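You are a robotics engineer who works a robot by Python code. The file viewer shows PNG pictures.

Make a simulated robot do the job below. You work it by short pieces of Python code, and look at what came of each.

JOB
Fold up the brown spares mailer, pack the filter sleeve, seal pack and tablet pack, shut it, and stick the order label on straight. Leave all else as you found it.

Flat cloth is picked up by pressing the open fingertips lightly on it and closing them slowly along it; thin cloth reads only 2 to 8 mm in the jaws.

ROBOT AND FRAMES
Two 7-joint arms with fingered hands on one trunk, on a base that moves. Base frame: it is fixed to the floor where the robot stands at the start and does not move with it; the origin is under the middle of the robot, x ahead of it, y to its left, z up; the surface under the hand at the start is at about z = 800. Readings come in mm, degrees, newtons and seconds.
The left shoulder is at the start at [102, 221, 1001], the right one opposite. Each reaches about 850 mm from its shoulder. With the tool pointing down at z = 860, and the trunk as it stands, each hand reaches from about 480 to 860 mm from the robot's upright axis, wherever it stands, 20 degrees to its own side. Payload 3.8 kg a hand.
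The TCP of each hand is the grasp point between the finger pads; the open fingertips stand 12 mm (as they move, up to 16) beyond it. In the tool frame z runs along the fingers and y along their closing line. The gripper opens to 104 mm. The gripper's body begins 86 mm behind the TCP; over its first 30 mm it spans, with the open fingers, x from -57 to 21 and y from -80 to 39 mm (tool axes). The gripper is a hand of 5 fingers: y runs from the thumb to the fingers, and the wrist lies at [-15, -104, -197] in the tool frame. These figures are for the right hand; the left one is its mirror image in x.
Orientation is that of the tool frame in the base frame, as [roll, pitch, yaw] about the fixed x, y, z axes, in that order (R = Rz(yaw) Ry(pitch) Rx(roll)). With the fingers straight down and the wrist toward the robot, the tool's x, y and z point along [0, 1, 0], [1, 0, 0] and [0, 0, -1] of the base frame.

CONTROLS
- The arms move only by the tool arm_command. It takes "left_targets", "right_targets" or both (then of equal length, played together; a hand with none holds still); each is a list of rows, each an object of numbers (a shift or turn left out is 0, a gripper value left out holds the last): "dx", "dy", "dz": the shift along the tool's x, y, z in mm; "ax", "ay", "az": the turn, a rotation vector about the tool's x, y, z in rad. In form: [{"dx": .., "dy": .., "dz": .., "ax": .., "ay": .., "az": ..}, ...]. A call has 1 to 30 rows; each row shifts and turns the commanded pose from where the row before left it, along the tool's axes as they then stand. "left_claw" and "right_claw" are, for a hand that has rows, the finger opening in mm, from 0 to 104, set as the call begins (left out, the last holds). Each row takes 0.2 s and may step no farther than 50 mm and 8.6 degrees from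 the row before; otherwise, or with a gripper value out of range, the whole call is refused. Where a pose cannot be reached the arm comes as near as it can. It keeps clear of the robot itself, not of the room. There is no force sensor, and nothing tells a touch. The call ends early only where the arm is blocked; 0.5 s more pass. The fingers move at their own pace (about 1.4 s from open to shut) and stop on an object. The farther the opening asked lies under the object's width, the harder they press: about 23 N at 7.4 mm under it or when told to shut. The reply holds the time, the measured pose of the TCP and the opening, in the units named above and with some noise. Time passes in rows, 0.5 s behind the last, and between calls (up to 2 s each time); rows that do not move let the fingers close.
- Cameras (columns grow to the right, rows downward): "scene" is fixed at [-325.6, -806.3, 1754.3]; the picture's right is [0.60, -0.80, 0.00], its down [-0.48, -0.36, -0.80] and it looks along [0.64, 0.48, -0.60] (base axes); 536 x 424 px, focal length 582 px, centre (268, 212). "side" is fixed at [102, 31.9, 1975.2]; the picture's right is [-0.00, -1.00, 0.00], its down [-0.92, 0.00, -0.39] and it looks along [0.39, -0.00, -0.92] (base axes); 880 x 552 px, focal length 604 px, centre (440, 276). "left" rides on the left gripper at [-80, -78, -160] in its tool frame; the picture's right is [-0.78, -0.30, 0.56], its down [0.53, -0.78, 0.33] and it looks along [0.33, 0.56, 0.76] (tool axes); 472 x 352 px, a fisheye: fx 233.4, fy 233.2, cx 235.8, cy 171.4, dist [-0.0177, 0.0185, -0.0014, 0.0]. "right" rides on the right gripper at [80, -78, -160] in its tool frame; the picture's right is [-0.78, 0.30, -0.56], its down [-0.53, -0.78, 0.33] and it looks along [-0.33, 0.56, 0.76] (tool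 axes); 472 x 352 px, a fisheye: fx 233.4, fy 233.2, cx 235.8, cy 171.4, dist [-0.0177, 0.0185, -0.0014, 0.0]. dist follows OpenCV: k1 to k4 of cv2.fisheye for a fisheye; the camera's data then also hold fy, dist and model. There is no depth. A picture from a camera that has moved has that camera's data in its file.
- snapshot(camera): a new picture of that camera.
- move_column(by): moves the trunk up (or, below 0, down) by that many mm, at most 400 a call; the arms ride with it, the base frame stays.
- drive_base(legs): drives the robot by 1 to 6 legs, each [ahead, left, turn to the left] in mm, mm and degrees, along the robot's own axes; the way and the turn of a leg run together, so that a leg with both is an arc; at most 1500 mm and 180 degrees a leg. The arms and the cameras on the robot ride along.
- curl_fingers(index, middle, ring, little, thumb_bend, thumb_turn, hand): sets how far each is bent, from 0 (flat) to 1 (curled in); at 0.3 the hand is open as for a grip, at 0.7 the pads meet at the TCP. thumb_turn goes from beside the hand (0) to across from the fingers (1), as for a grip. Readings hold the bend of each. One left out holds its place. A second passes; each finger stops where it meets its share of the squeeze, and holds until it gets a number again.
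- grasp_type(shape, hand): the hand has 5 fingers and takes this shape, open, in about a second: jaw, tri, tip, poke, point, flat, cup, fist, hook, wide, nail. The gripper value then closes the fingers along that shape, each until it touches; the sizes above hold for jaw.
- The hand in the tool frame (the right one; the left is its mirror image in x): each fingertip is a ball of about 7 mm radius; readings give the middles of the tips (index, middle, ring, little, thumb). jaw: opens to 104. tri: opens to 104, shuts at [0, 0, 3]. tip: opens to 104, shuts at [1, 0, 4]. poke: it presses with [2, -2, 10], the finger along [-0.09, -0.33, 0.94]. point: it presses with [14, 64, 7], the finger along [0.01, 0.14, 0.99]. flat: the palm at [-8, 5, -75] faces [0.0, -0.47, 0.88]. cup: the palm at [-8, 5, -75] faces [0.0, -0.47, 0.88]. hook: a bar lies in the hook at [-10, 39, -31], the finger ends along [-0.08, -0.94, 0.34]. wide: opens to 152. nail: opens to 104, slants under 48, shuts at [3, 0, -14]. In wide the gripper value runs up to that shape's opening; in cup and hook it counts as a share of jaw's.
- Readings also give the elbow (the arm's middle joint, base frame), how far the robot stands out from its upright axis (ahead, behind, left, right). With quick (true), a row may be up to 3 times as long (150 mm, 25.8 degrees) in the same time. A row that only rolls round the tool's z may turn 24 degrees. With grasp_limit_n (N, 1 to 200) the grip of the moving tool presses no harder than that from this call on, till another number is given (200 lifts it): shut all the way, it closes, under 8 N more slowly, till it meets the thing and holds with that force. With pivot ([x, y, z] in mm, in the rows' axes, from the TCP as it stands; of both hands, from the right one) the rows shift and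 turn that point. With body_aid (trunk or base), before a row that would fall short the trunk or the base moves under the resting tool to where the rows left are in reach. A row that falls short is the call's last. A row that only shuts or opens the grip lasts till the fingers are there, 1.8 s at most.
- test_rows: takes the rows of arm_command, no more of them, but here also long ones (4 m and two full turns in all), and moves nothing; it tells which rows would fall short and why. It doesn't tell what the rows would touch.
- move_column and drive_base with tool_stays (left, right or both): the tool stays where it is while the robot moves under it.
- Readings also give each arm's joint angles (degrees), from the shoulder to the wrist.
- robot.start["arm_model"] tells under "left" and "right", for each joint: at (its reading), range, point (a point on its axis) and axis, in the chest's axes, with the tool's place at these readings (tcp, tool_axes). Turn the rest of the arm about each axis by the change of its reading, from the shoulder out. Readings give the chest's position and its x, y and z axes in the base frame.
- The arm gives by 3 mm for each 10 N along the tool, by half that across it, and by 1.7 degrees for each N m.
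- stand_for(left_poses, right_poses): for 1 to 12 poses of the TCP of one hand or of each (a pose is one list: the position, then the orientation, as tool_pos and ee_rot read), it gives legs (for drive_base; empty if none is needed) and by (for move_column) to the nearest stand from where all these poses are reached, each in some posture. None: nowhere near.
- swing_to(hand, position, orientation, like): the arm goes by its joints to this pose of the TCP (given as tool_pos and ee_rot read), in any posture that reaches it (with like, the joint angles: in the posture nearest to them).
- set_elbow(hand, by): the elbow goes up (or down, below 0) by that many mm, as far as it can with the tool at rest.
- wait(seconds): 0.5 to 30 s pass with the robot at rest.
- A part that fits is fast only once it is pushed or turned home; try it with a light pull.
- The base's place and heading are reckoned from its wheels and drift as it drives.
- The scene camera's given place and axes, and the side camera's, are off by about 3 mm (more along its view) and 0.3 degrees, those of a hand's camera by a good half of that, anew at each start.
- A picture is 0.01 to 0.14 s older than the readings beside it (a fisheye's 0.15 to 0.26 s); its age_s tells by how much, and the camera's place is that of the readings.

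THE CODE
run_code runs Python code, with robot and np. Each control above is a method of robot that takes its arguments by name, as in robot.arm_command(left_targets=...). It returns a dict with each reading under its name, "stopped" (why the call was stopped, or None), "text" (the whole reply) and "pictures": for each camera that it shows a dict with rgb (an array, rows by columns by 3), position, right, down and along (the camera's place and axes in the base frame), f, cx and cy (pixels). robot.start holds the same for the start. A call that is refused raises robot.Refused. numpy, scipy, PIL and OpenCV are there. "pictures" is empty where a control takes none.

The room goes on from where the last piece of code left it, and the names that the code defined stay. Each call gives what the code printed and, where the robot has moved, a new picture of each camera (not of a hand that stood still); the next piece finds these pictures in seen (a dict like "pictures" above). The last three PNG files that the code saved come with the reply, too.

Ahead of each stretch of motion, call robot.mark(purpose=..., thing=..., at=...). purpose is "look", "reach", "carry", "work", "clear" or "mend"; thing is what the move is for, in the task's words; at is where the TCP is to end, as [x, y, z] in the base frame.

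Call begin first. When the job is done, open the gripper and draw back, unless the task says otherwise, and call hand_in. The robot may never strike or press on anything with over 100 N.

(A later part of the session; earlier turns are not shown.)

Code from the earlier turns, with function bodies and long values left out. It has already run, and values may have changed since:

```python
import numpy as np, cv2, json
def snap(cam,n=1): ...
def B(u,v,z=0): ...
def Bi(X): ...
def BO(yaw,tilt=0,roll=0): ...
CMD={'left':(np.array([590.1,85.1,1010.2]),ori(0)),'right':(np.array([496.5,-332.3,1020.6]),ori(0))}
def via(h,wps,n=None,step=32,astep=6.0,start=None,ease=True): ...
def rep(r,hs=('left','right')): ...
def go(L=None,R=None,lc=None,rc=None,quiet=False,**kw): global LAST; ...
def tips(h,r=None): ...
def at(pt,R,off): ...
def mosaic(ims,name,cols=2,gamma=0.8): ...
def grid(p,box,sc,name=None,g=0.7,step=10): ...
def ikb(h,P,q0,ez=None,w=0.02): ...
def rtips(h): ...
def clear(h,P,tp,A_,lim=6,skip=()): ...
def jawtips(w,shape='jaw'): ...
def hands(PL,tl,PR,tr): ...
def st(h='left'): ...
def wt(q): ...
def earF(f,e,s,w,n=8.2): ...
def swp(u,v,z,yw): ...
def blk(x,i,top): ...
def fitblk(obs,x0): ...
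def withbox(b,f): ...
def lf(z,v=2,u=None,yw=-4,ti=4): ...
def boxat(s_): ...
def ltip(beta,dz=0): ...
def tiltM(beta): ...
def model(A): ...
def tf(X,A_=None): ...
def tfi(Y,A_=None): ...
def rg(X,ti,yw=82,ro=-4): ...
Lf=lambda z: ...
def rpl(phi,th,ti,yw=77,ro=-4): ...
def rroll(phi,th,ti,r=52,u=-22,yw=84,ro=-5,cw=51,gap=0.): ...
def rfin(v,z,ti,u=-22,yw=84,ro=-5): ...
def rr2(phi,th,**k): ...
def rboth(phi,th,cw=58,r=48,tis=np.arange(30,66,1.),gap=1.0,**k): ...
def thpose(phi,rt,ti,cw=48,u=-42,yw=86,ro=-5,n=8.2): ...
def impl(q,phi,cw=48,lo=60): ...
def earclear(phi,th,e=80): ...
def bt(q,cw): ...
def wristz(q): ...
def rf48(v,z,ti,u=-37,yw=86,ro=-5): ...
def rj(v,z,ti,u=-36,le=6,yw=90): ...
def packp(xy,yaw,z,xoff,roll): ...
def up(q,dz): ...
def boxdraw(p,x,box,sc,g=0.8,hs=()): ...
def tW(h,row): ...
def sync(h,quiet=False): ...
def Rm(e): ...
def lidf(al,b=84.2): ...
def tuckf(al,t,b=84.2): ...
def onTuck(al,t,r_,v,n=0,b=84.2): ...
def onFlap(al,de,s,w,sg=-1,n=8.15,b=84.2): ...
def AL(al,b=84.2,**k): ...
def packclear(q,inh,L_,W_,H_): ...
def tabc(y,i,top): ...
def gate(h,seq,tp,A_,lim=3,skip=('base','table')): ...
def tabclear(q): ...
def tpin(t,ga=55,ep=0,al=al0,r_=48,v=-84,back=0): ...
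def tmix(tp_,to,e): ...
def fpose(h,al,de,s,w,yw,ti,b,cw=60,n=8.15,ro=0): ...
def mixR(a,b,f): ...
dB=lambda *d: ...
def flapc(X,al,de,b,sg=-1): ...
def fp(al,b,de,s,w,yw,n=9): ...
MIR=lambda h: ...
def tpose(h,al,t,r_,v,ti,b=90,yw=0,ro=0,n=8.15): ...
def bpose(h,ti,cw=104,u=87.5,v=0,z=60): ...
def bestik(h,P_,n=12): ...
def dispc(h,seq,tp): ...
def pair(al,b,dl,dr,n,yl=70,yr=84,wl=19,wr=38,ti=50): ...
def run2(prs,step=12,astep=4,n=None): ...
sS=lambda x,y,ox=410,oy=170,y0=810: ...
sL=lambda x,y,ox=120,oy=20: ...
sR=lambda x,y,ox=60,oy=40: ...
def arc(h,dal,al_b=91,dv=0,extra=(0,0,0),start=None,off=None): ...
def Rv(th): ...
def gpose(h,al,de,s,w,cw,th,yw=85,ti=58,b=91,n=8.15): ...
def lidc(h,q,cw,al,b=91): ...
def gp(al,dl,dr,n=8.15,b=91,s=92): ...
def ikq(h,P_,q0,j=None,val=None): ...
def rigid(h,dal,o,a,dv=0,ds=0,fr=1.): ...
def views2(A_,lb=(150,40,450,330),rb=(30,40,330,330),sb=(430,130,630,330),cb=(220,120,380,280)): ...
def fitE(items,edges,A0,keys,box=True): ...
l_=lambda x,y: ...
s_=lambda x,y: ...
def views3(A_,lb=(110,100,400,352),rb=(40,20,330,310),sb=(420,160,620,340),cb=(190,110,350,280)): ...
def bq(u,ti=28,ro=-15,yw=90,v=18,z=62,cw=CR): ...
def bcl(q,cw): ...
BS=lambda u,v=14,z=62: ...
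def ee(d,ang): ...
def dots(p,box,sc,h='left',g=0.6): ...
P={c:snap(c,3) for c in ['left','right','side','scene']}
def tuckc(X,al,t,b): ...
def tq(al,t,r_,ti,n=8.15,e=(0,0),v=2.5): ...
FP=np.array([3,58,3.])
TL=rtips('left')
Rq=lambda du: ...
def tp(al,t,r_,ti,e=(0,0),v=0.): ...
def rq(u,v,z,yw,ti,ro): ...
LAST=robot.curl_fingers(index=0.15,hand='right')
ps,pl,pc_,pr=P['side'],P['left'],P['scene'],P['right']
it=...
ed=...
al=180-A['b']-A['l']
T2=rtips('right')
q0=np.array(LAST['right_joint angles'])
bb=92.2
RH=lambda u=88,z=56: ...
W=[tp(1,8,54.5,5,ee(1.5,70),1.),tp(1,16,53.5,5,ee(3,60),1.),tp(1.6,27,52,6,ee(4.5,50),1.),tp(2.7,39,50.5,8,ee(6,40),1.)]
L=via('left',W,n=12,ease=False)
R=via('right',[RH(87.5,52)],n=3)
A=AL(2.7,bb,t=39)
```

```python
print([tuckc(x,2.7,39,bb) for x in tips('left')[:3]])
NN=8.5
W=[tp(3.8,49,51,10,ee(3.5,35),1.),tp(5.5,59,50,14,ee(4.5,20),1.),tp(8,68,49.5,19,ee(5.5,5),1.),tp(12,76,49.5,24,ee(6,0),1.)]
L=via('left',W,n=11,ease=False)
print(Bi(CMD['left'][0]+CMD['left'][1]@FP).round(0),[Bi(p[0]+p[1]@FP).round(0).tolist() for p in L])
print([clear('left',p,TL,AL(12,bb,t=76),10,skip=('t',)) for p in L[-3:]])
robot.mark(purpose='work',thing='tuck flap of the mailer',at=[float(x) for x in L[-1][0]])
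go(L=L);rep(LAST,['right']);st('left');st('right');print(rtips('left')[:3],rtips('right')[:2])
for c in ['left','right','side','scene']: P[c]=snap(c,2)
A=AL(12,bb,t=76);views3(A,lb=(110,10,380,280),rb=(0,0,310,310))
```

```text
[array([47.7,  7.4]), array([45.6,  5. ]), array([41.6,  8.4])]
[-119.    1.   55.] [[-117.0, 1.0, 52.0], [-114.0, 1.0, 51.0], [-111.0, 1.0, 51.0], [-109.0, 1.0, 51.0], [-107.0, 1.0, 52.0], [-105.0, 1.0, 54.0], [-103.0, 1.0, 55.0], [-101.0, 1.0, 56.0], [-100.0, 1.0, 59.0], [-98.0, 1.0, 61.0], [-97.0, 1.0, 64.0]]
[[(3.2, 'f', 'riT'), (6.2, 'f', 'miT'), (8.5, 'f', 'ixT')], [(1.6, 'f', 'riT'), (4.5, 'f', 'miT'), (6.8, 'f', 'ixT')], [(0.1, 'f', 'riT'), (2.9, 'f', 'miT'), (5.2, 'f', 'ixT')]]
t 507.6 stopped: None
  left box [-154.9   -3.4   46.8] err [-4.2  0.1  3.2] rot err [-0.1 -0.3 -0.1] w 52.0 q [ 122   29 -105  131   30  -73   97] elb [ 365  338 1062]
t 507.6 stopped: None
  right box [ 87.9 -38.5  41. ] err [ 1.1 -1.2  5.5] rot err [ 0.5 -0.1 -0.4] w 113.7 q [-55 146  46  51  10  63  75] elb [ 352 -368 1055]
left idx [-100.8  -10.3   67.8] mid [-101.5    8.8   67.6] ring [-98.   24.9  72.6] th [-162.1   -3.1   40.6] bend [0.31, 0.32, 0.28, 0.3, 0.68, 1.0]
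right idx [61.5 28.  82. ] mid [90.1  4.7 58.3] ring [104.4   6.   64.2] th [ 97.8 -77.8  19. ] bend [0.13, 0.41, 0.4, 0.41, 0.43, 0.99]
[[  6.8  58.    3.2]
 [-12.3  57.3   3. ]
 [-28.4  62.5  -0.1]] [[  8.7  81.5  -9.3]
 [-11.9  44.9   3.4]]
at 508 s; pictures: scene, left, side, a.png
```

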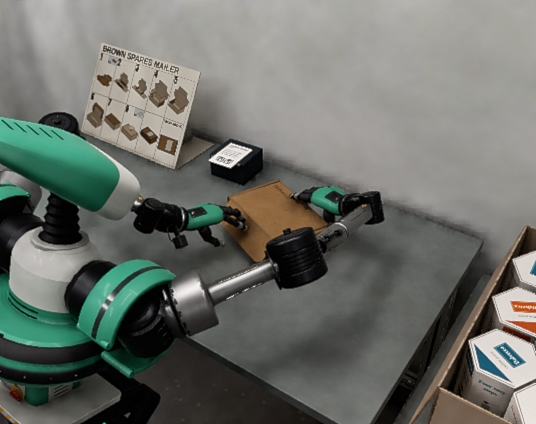

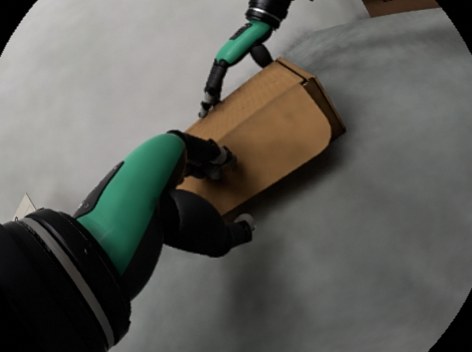

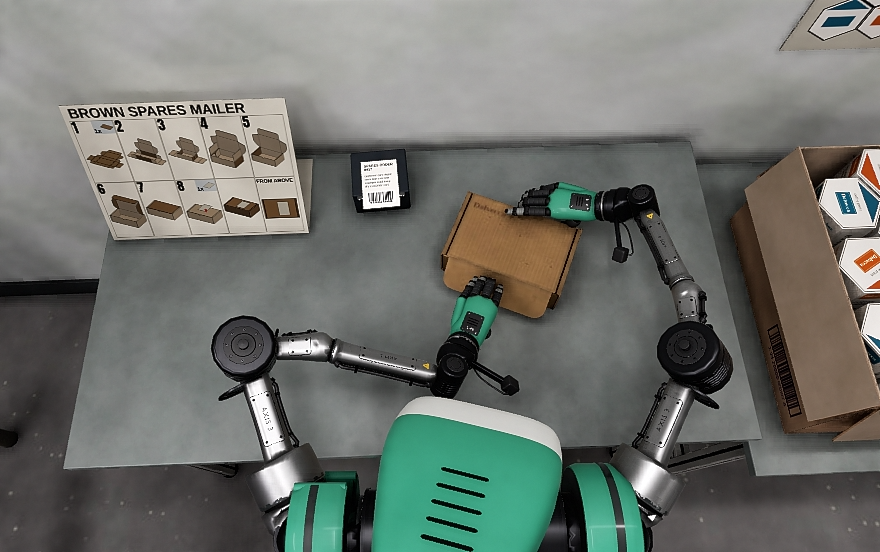

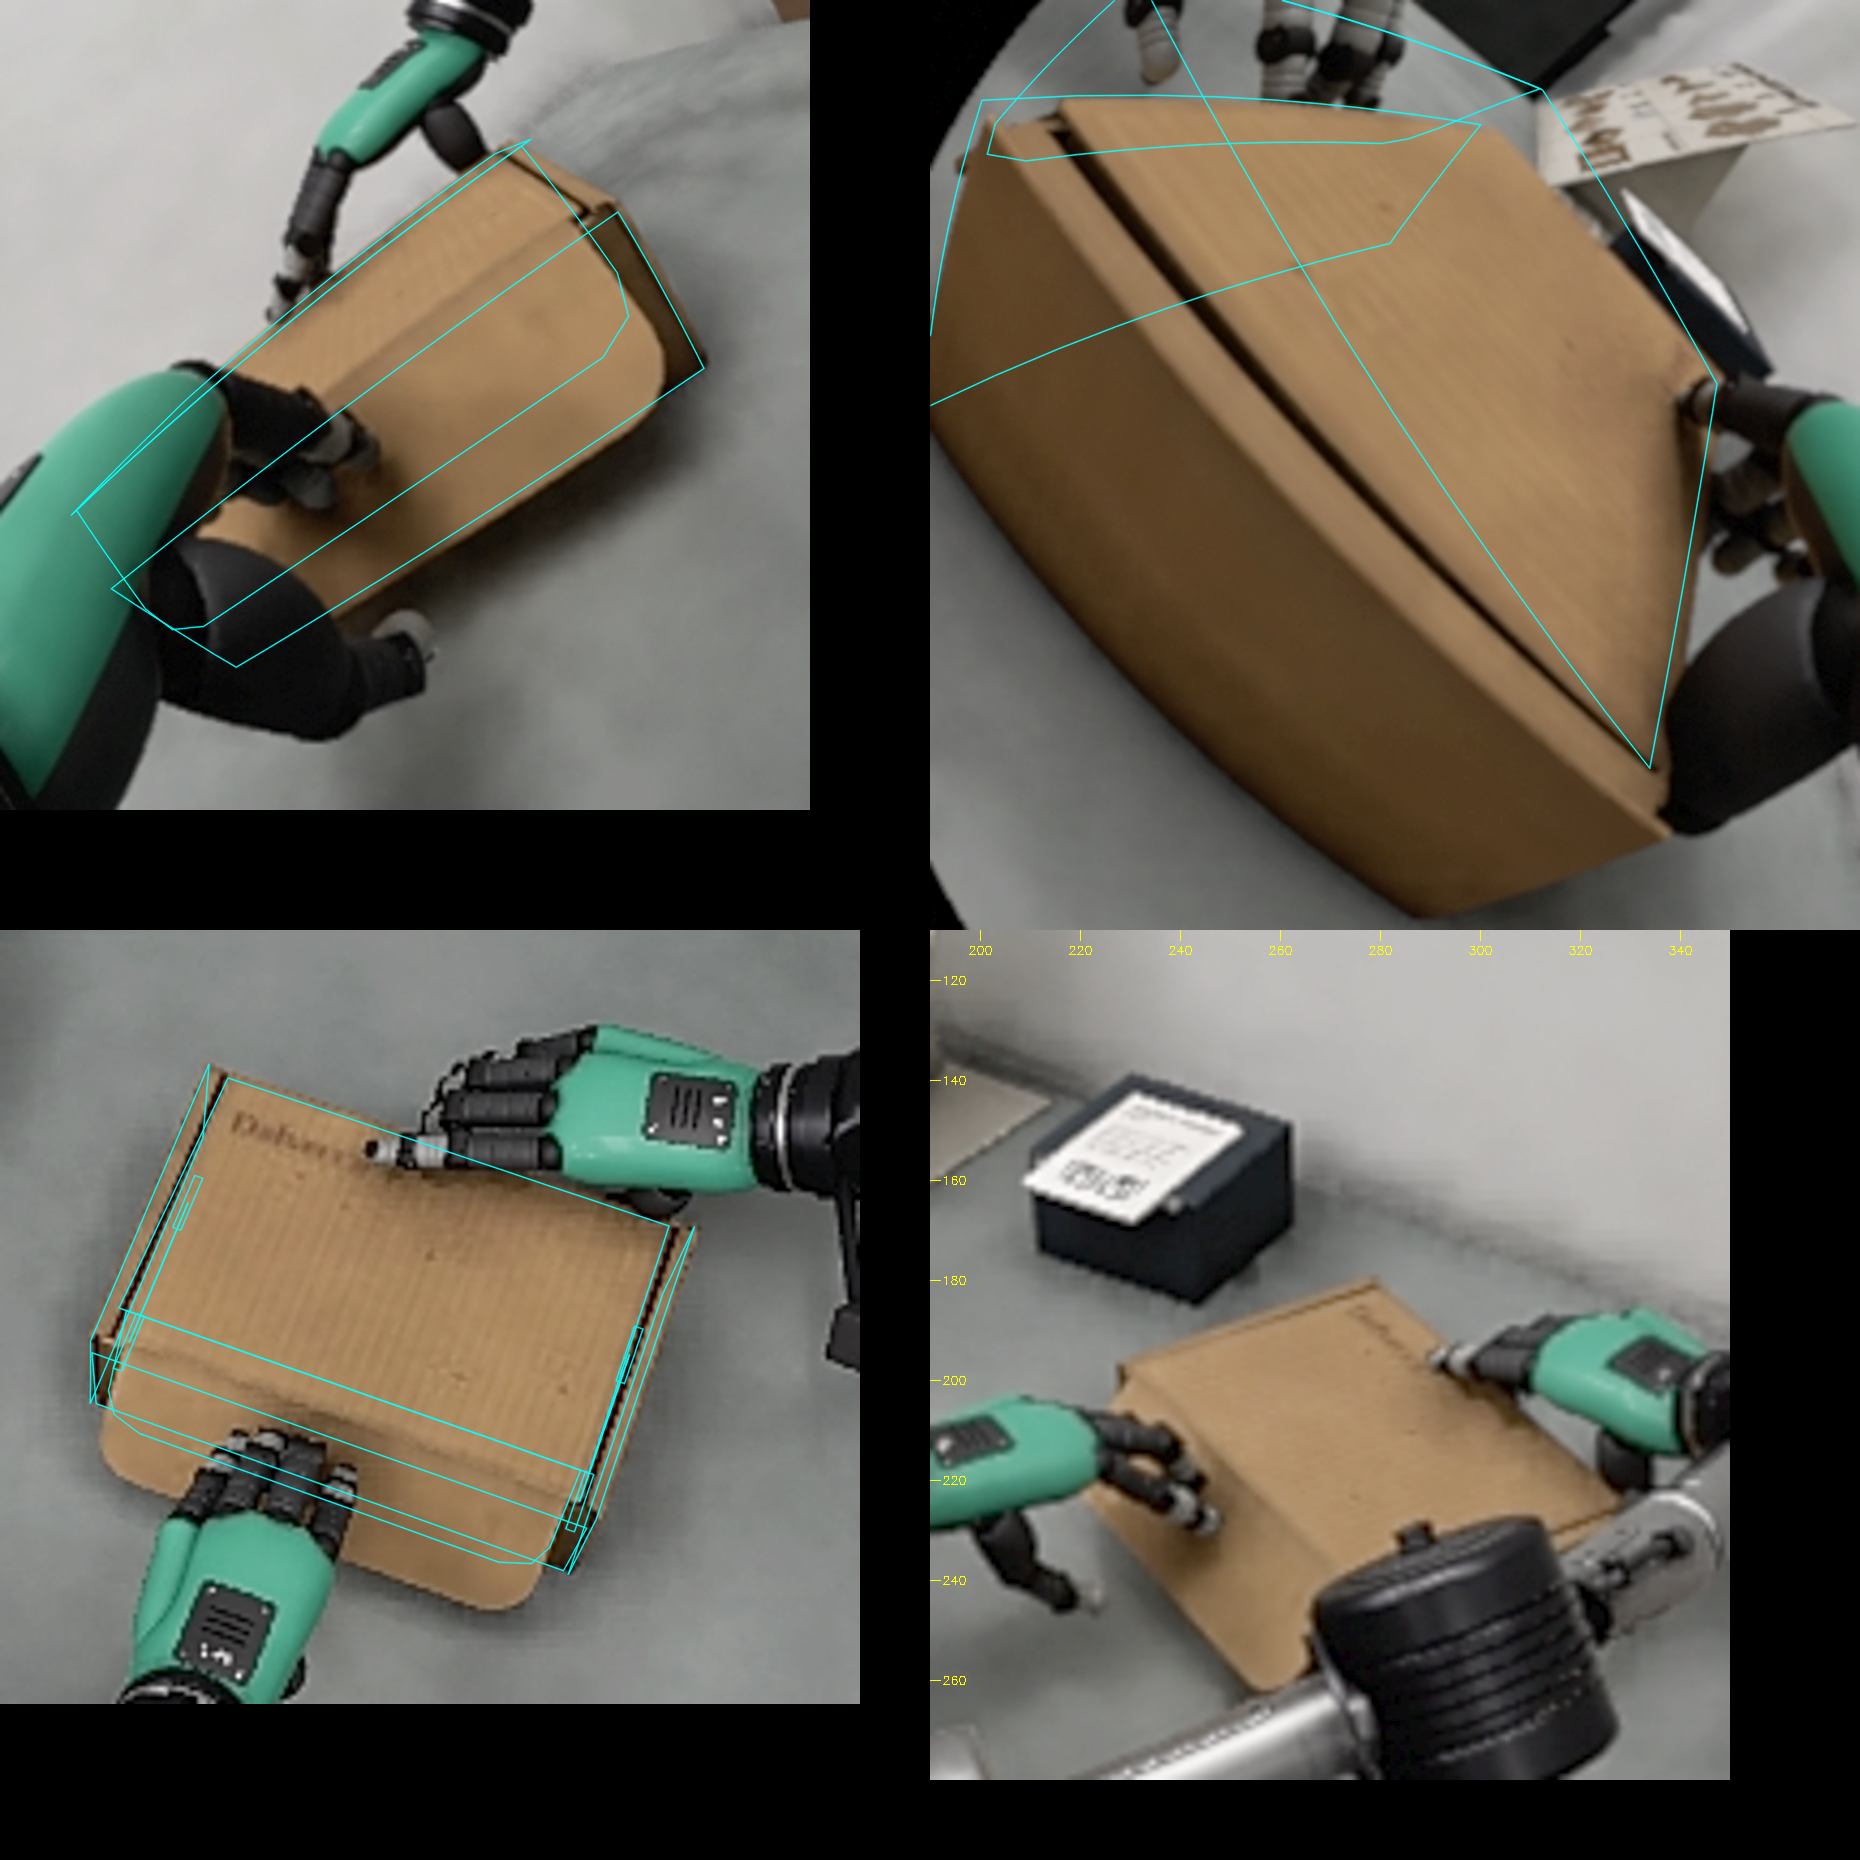

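```python
print(LAST['text'][:1800])
TJ=jawtips(104);TP=np.array([0,-60,2.])
def tt(al,t,r_,ti,e=(0,0),v=0.,n=8.5): return at(onTuck(al,t,r_,v,n,bb)+dB(e[0],0,e[1]),BO(0,ti),TP)
path=[(25,25,57,24),(12,27,57,24),(1.5,28,56,24),(2,46,55,26),(3,60,54,28),(4,70,53,30),(5.5,77,52,30),(12,80,52,30),(17,84,52,30),(22,89,52,30),(27,96,52,32),(29,101,52,34),(21,98,52,34)]
q=np.array(LAST['left_joint angles'])
for al,t,r_,ti in path:
    p=tt(al,t,r_,ti);A_=AL(al,bb,t=t);q,e,el=ikb('left',p,q)
    print((al,t,r_,ti),'tip',Bi(p[0]+p[1]@TP).round(0),'q',q.round(0),round(e,1),'elb',el.round(0),hands(p,TJ,CMD['right'],rtips('right')),[c for c in clear('left',p,TJ,A_,12) if not(c[1]=='t' and c[2] in('thT',))][:5])
```

```text
t: 507.6
left_tool_pos: [494.9, -61.2, 846.8]
left_ee_rot: [155.7, 0.0, 68.5]
left_width: 52.0
left_shape: fingers
left_bend: [0.31, 0.32, 0.28, 0.3, 0.68, 1.0]
left_fingertips: [[-6.8, 58.0, 3.2], [12.3, 57.3, 3.0], [28.4, 62.5, -0.1], [42.8, 57.5, -18.7], [0.3, -9.1, 2.7]]
left_joint angles: [122.2, 28.7, -105.0, 130.8, 29.9, -73.3, 97.2]
left_elbow: [364.9, 338.2, 1061.7]
right_tool_pos: [708.2, -182.5, 841.0]
right_ee_rot: [155.2, 8.2, 168.4]
right_width: 113.7
right_shape: fingers
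right_bend: [0.13, 0.41, 0.4, 0.41, 0.43, 0.99]
right_fingertips: [[8.7, 81.5, -9.3], [-11.9, 44.9, 3.4], [-26.9, 45.5, -0.5], [-41.9, 46.0, -14.1], [0.1, -46.0, 3.2]]
right_joint angles: [-55.4, 145.8, 45.8, 51.1, 10.5, 62.8, 75.2]
right_elbow: [352.5, -368.0, 1055.4]
left joints allow a turn about the tool's z of: [70.0, -90.0]
trunk travel left (down, up): [-102.0, 354.0]
robot x, y, heading: [-2.4, 1.8, -0.0]
stands out: [761.0, 316.0, 401.0, 436.0]
chest position: [61.9, 0.3, 1017.2]
chest axes: [[0.9479, -0.0001, -0.3187], [0.0, 1.0, -0.0002], [0.3187, 0.0002, 0.9479]]
(25, 25, 57, 24) tip [-119.   -0.  147.] q [130.  24. -93. 108.  52. -66.  77.] 0.0 elb [ 360.  311. 1105.] 108.0 []
(12, 27, 57, 24) tip [-131.    0.   99.] q [126.  25. -96. 113.  44. -66.  83.] 0.0 elb [ 365.  317. 1085.] 85.0 []
(1.5, 28, 56, 24) tip [-131.   -0.   60.] q [ 123.   24. -100.  114.   38.  -66.   86.] 0.0 elb [ 371.  315. 1067.] 71.0 []
(2, 46, 55, 26) tip [-122.   -0.   47.] q [ 121.   24. -101.  114.   33.  -65.   88.] 0.0 elb [ 373.  313. 1058.] 62.0 []
(3, 60, 54, 28) tip [-113.   -0.   41.] q [ 120.   23. -102.  113.   29.  -64.   90.] 0.0 elb [ 375.  311. 1052.] 55.0 [(10.1, 'l', 'miT'), (10.9, 'l', 'ixT')]
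(4, 70, 53, 30) tip [-106.   -0.   39.] q [ 119.   23. -102.  112.   26.  -64.   91.] 0.0 elb [ 376.  309. 1048.] 50.0 [(11.0, 'l', 'miT'), (11.8, 'l', 'ixT')]
(5.5, 77, 52, 30) tip [-101.    0.   41.] q [ 119.   23. -102.  111.   27.  -63.   91.] 0.0 elb [ 377.  307. 1049.] 45.0 [(9.9, 'f', 'thT'), (11.7, 'l', 'miT')]
(12, 80, 52, 30) tip [-101.   -0.   60.] q [ 121.   23. -100.  111.   30.  -64.   89.] 0.0 elb [ 375.  309. 1059.] 52.0 [(8.5, 'f', 'thT')]
(17, 84, 52, 30) tip [-98.   0.  74.] q [ 122.   23. -100.  111.   32.  -63.   88.] 0.0 elb [ 373.  308. 1065.] 56.0 [(5.1, 'f', 'thT')]
(22, 89, 52, 30) tip [-94.   0.  86.] q [123.  23. -99. 109.  34. -63.  86.] 0.0 elb [ 373.  306. 1071.] 59.0 [(8.6, 'f', 'thT')]
(27, 96, 52, 32) tip [-87.   0.  97.] q [124.  22. -98. 109.  33. -63.  86.] 0.0 elb [ 372.  306. 1074.] 66.0 []
(29, 101, 52, 34) tip [-82.   0. 101.] q [123.  22. -98. 109.  30. -63.  88.] 0.0 elb [ 372.  306. 1072.] 70.0 []
(21, 98, 52, 34) tip [-87.   0.  80.] q [ 121.   23. -100.  110.   27.  -63.   90.] 0.0 elb [ 374.  307. 1062.] 58.0 [(-0.4, 'f', 'thT')]
at 508 s; pictures: none, as the robot has not moved
```

```python
import linecache,re
ks=sorted([k for k in linecache.cache if k.startswith('code')],key=lambda s:int(re.sub(r'\D','',s) or 0))
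print(ks[:3],ks[-3:],len(ks))
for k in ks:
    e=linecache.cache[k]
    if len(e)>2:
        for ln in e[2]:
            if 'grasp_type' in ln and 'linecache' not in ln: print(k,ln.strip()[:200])
```

```text
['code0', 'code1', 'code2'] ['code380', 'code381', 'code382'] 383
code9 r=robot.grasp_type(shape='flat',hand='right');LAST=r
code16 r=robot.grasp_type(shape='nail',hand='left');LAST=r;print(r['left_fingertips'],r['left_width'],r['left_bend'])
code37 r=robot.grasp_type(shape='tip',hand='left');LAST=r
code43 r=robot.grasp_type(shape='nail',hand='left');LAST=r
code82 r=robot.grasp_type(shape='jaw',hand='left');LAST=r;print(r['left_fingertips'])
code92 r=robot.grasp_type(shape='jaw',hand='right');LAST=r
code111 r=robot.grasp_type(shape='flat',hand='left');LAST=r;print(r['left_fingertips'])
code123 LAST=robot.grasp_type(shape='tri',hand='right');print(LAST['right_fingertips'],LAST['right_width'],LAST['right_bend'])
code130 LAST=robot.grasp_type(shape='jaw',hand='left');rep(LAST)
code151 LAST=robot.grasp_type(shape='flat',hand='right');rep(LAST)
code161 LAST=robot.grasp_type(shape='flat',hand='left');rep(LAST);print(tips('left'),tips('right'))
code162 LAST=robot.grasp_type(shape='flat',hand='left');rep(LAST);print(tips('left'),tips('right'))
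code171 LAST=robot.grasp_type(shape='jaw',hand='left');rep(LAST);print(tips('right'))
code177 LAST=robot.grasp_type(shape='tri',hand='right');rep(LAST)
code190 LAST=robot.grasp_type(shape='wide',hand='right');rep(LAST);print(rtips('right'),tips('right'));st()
at 508 s; pictures: none, as the robot has not moved
```

```python
R24=BO(0,24);c0=Bi(CMD['left'][0]);print(c0)
W=[(B(c0[0]-7,-2,72),R24),(B(-134,0,148),R24),at(B(-126,0,153),R24,TP)]
L=via('left',W,step=30)
print(len(L),[Bi(p[0]+p[1]@TP).round(0).tolist() for p in L])
robot.mark(purpose='mend',thing='tuck flap of the mailer (take it with the thumb)',at=[float(x) for x in L[-1][0]])
go(L=L,lc=104);rep(LAST,['right']);st('left');st('right')
for c in ['left','right','side','scene']: P[c]=snap(c,2)
A=AL(22,bb,t=25);views3(A,lb=(110,40,400,330),rb=(0,0,310,310))
```

```text
[-151.    -2.    43.6]
7 [[-211.0, -2.0, 35.0], [-211.0, -2.0, 58.0], [-203.0, -1.0, 90.0], [-189.0, -0.0, 120.0], [-169.0, 0.0, 138.0], [-146.0, 0.0, 148.0], [-126.0, 0.0, 153.0]]
t 509.5 stopped: None
  left box [-71.9  -2.4 179. ] err [-0.8 -2.3 -0.2] rot err [ 0.1  0.4 -0.1] w 97.0 q [131  24 -93 109  54 -66  77] elb [ 359  314 1111]
t 509.5 stopped: None
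  right box [ 87.3 -39.1  37.5] err [ 0.3 -1.5  2. ] rot err [ 0.5 -0.1  0.1] w 117.5 q [-56 146  46  51  10  63  75] elb [ 349 -366 1057]
left idx [-16.9  -7.8 200.1] mid [-16.2   8.2 199.4] ring [-16.9  25.  202.8] th [-124.8   -2.1  153.7] bend [0.3, 0.3, 0.3, 0.31, 0.34, 0.98]
right idx [58.2 28.6 83.3] mid [87.9  5.3 53.4] ring [103.4   5.6  60.7] th [ 97.5 -78.3  15.5] bend [0.09, 0.41, 0.4, 0.41, 0.43, 0.99]
at 512 s; pictures: scene, right, left, side, a.png
```

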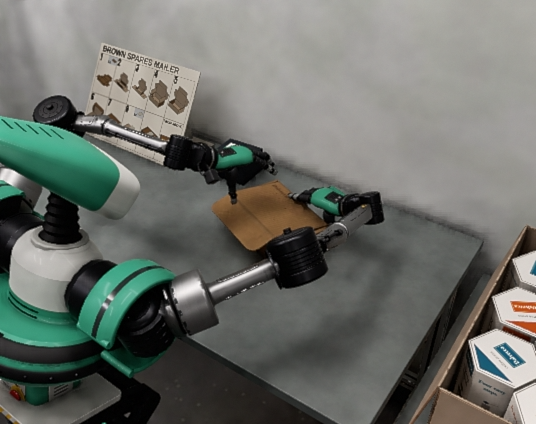

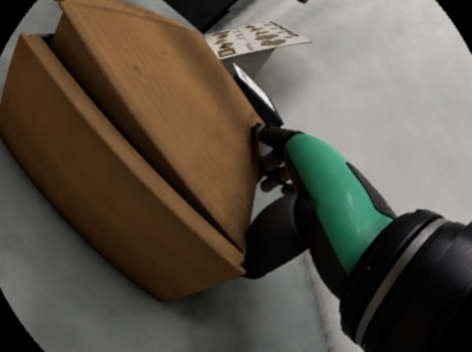

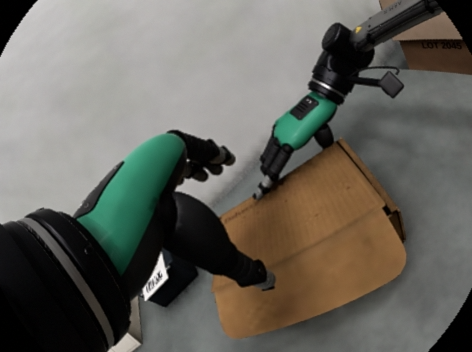

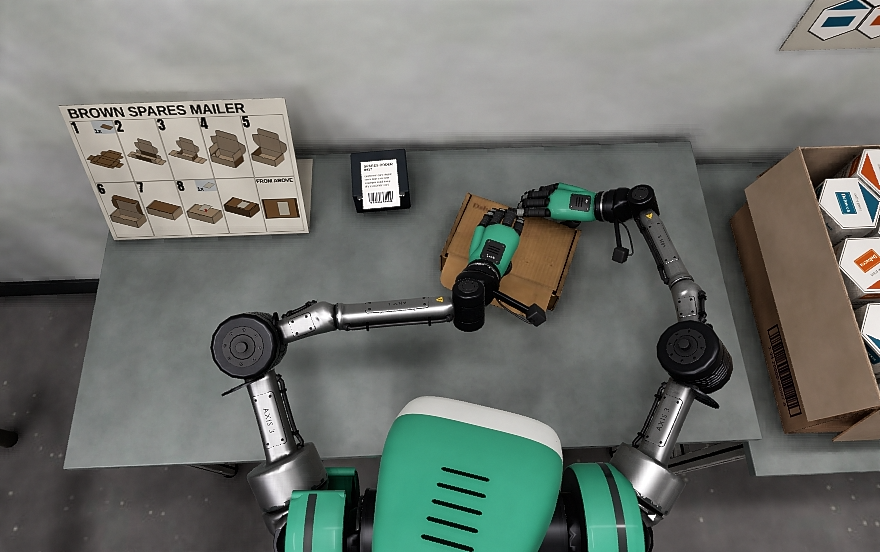

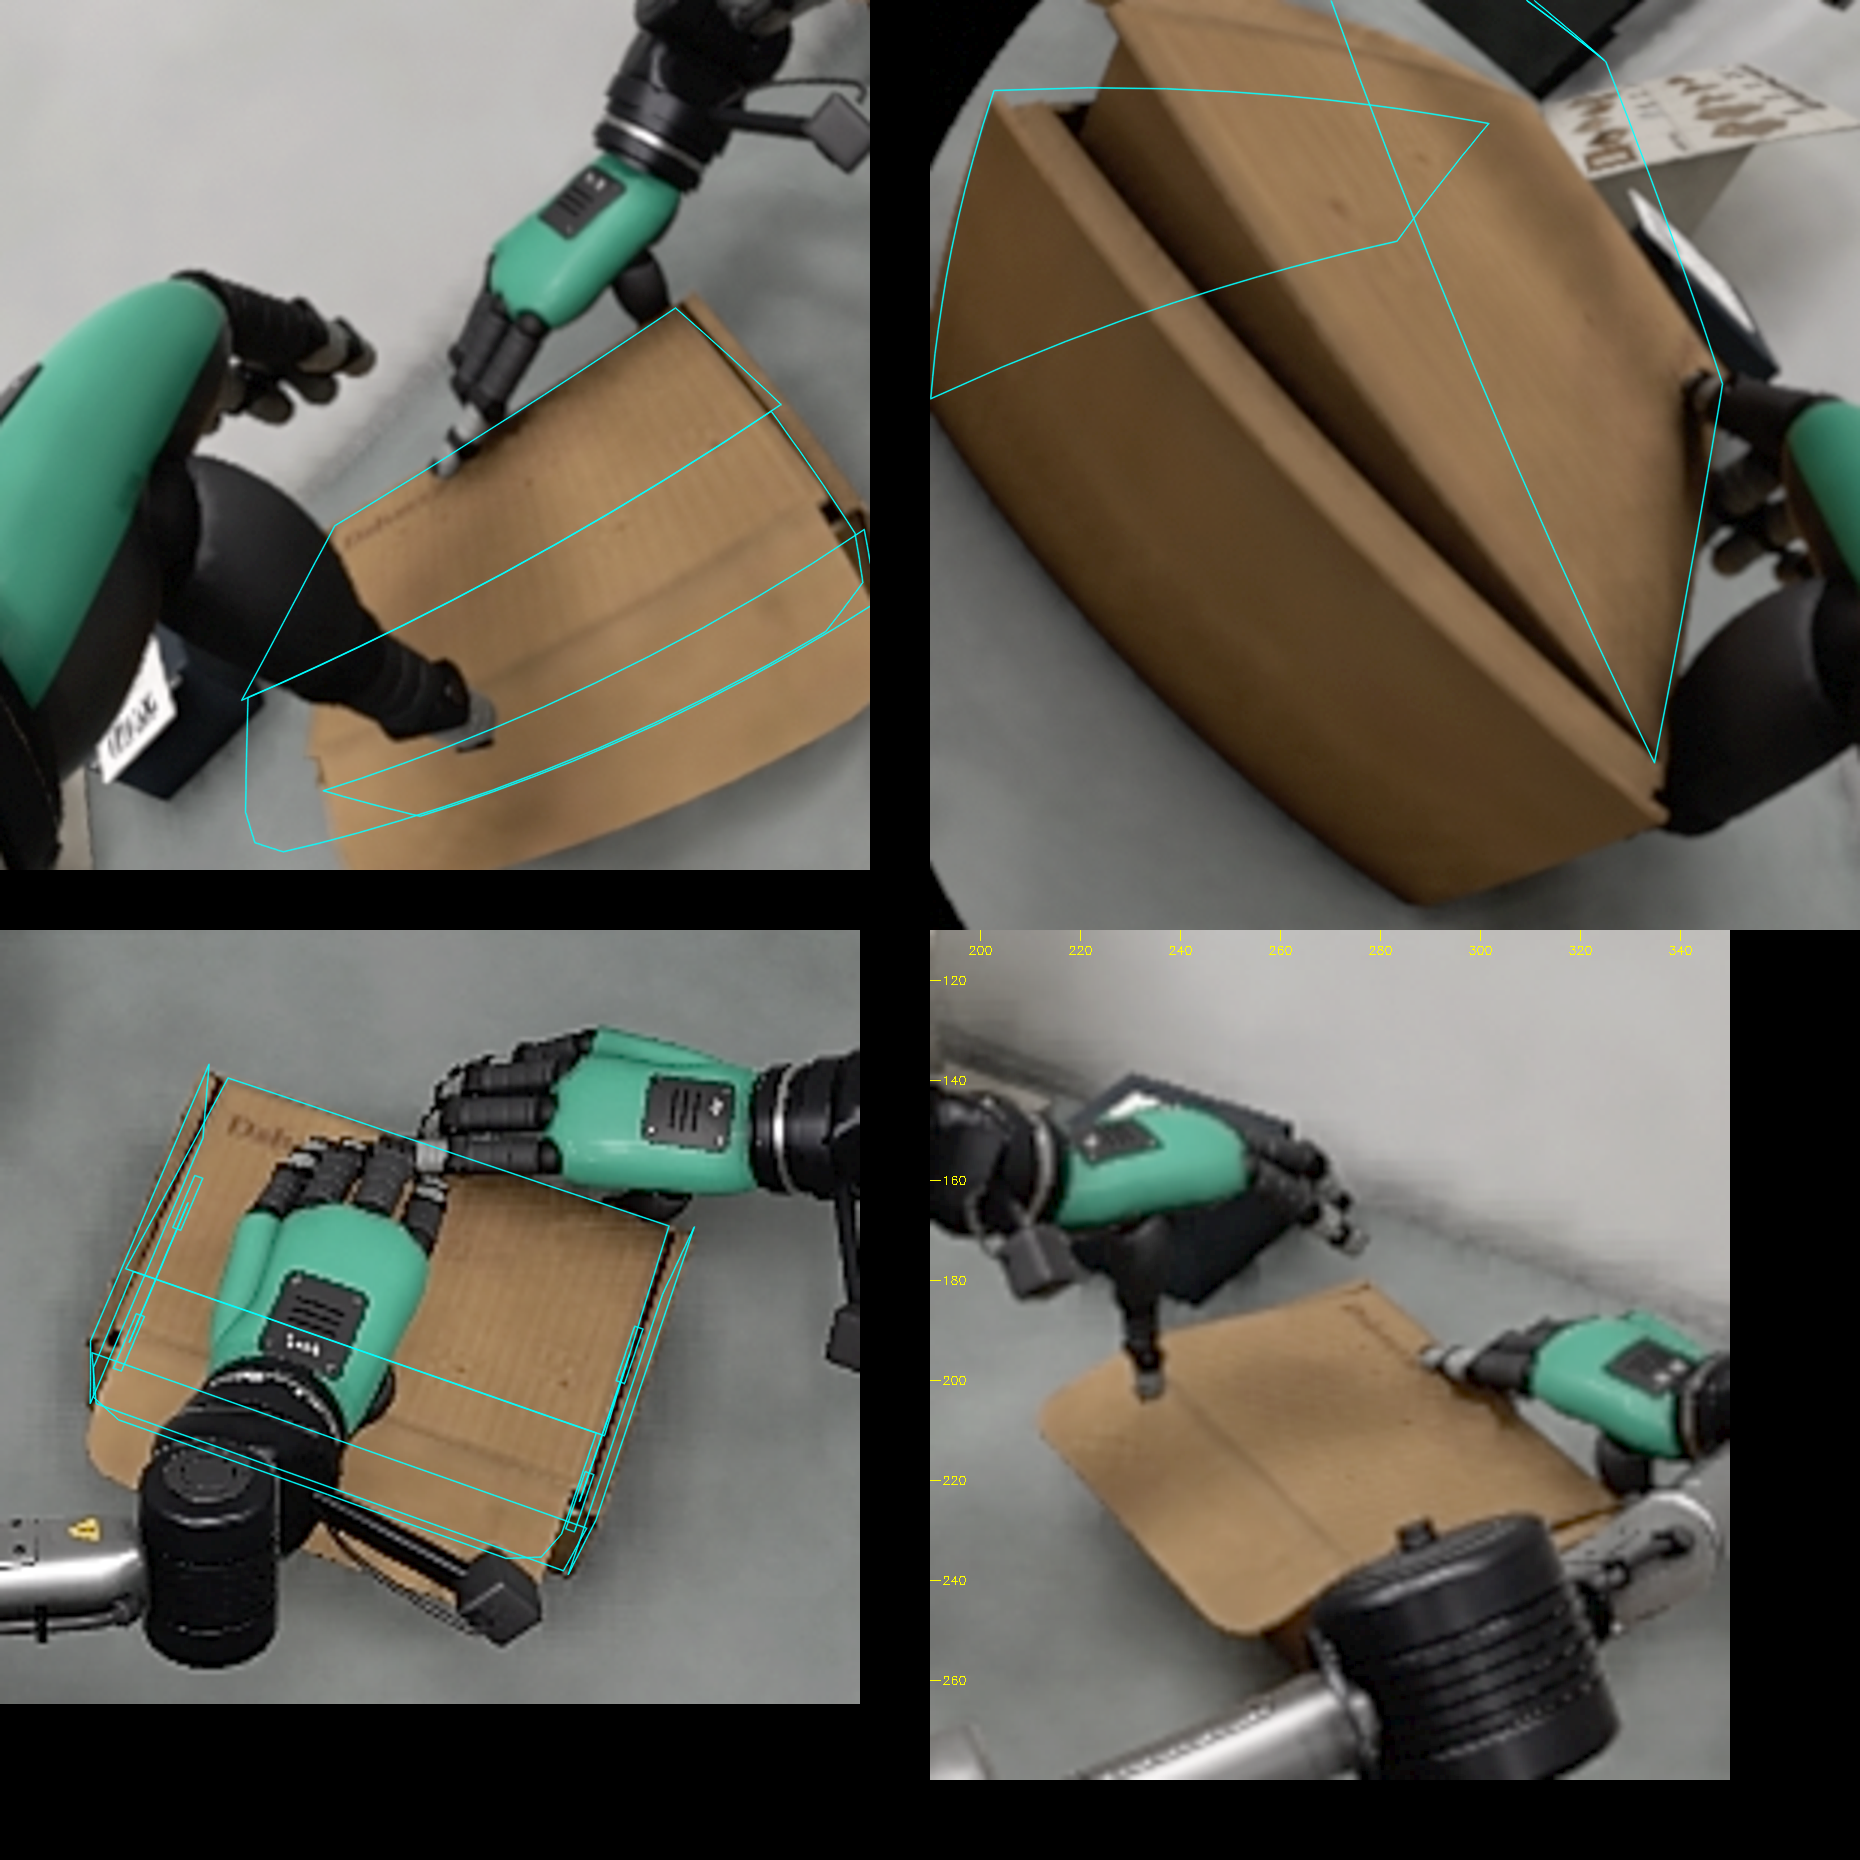

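```python
for c in ['left','right','side','scene']: P[c]=snap(c,3)
mosaic([grid(P['side'],(430,185,600,325),5.5,step=10),grid(P['left'],(200,125,420,345),3.9,step=10),grid(P['scene'],(205,165,335,265),6.7,step=10),grid(P['right'],(0,0,300,330),2.6,step=20)],'a.png',gamma=1.0)
```

```text
at 518 s; pictures: a.png
```

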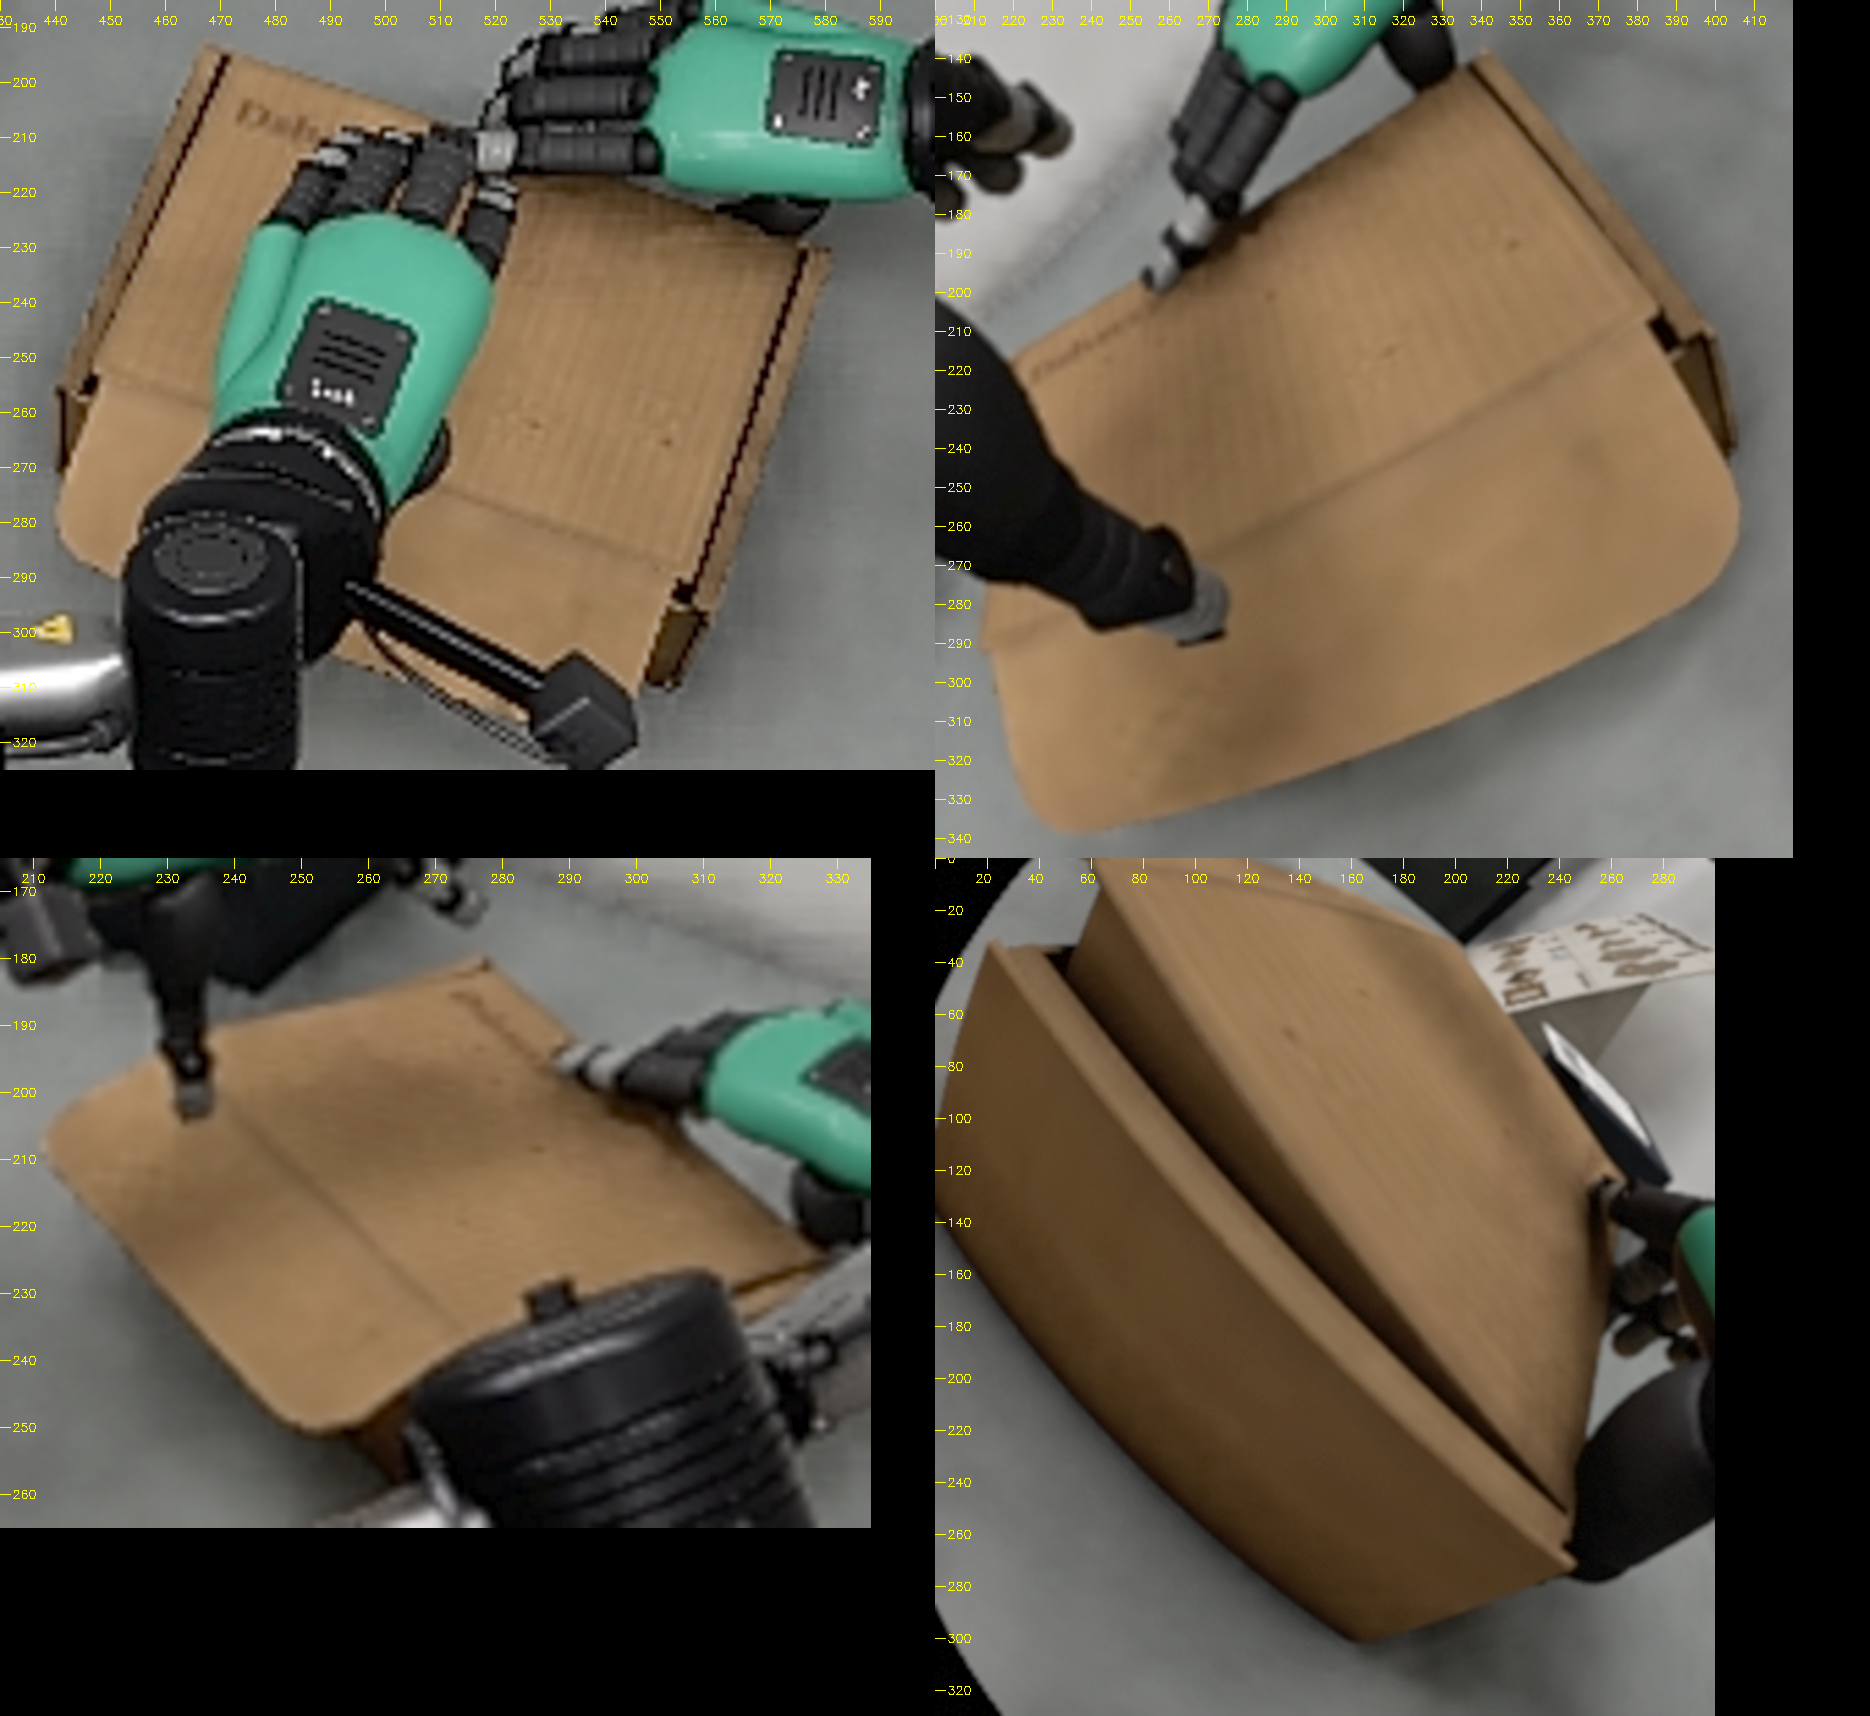

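```python
ps,pl,pc_,pr=P['side'],P['left'],P['scene'],P['right']
it=[((ps,552.5,309.3),'f',0),((ps,558,297),'f',1),((ps,440.5,256.5),'f',2),((ps,555,290.3),'l',1),((ps,446.5,252.3),'l',2),((ps,575.8,229.7),'l',0),((ps,471.5,195),'l',3),((pl,405,241),'f',0),((pl,399,211),'f',1),((pl,386,205),'l',1),((pl,212,291),'l',2),((pl,336,142),'l',0),((pr,63,6),'l',1),((pr,20,31.5),'f',1)]
ed=[((ps,495,306),'t',3,4),((ps,452,290.5),'t',3,4),((pl,280,327.5),'t',3,4),((pl,340,304.5),'t',3,4),((pl,380,285),'t',3,4),((pc_,230,231),'t',3,4),((pc_,240,242),'t',3,4),((pr,140,17),'l',1,2),((pl,300,253.5),'l',1,2),((pc_,258,219.5),'l',1,2)]
A=fitE(it,ed,AL(9,bb,t=16),['b','f','l','t'])
al=180-A['b']-A['l'];print(model(A)['f'].round(1)[1],model(A)['l'].round(1)[:2],model(A)['t'].round(1)[3])
st('left');st('right')
views3(A,lb=(150,80,420,350),rb=(0,0,310,310))
```

```text
[ 637.5 -114.5  800. ] -20.9 {'b': 90.7, 'f': 88.8, 'l': 81.7, 't': 37.0} alpha 7.6 res [-1.   0.6 -0.4  1.   1.7  1.5  1.2 -0.7  1.1 -0.1 -0.1 -0.9  1.3  0.  -1.2 -0.1 -1.   2.4 -1.1 -2.   0.5  0.5 -0.8  0.3 -6.9 -2.2  0.7  0.5  1.   0.6  0.1 -0.5 -0.2 -0.8 -0.6  0.6  0.4 -1. ]
[ -80.5 -120.3   73.3] [[  78.1 -111.7   73.5]
 [ -73.6 -111.7   93.7]] [-133.2  -89.    60.1]
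left idx [-14.2  -6.7 200.1] mid [-13.3   9.3 199.4] ring [-14.   26.1 202.8] th [-122.    -0.1  153.7] bend [0.3, 0.3, 0.3, 0.31, 0.34, 0.98]
right idx [61.2 29.2 83.3] mid [90.6  5.7 53.4] ring [106.2   5.8  60.7] th [ 99.6 -78.1  15.5] bend [0.09, 0.41, 0.4, 0.41, 0.43, 0.99]
at 518 s; pictures: a.png
```

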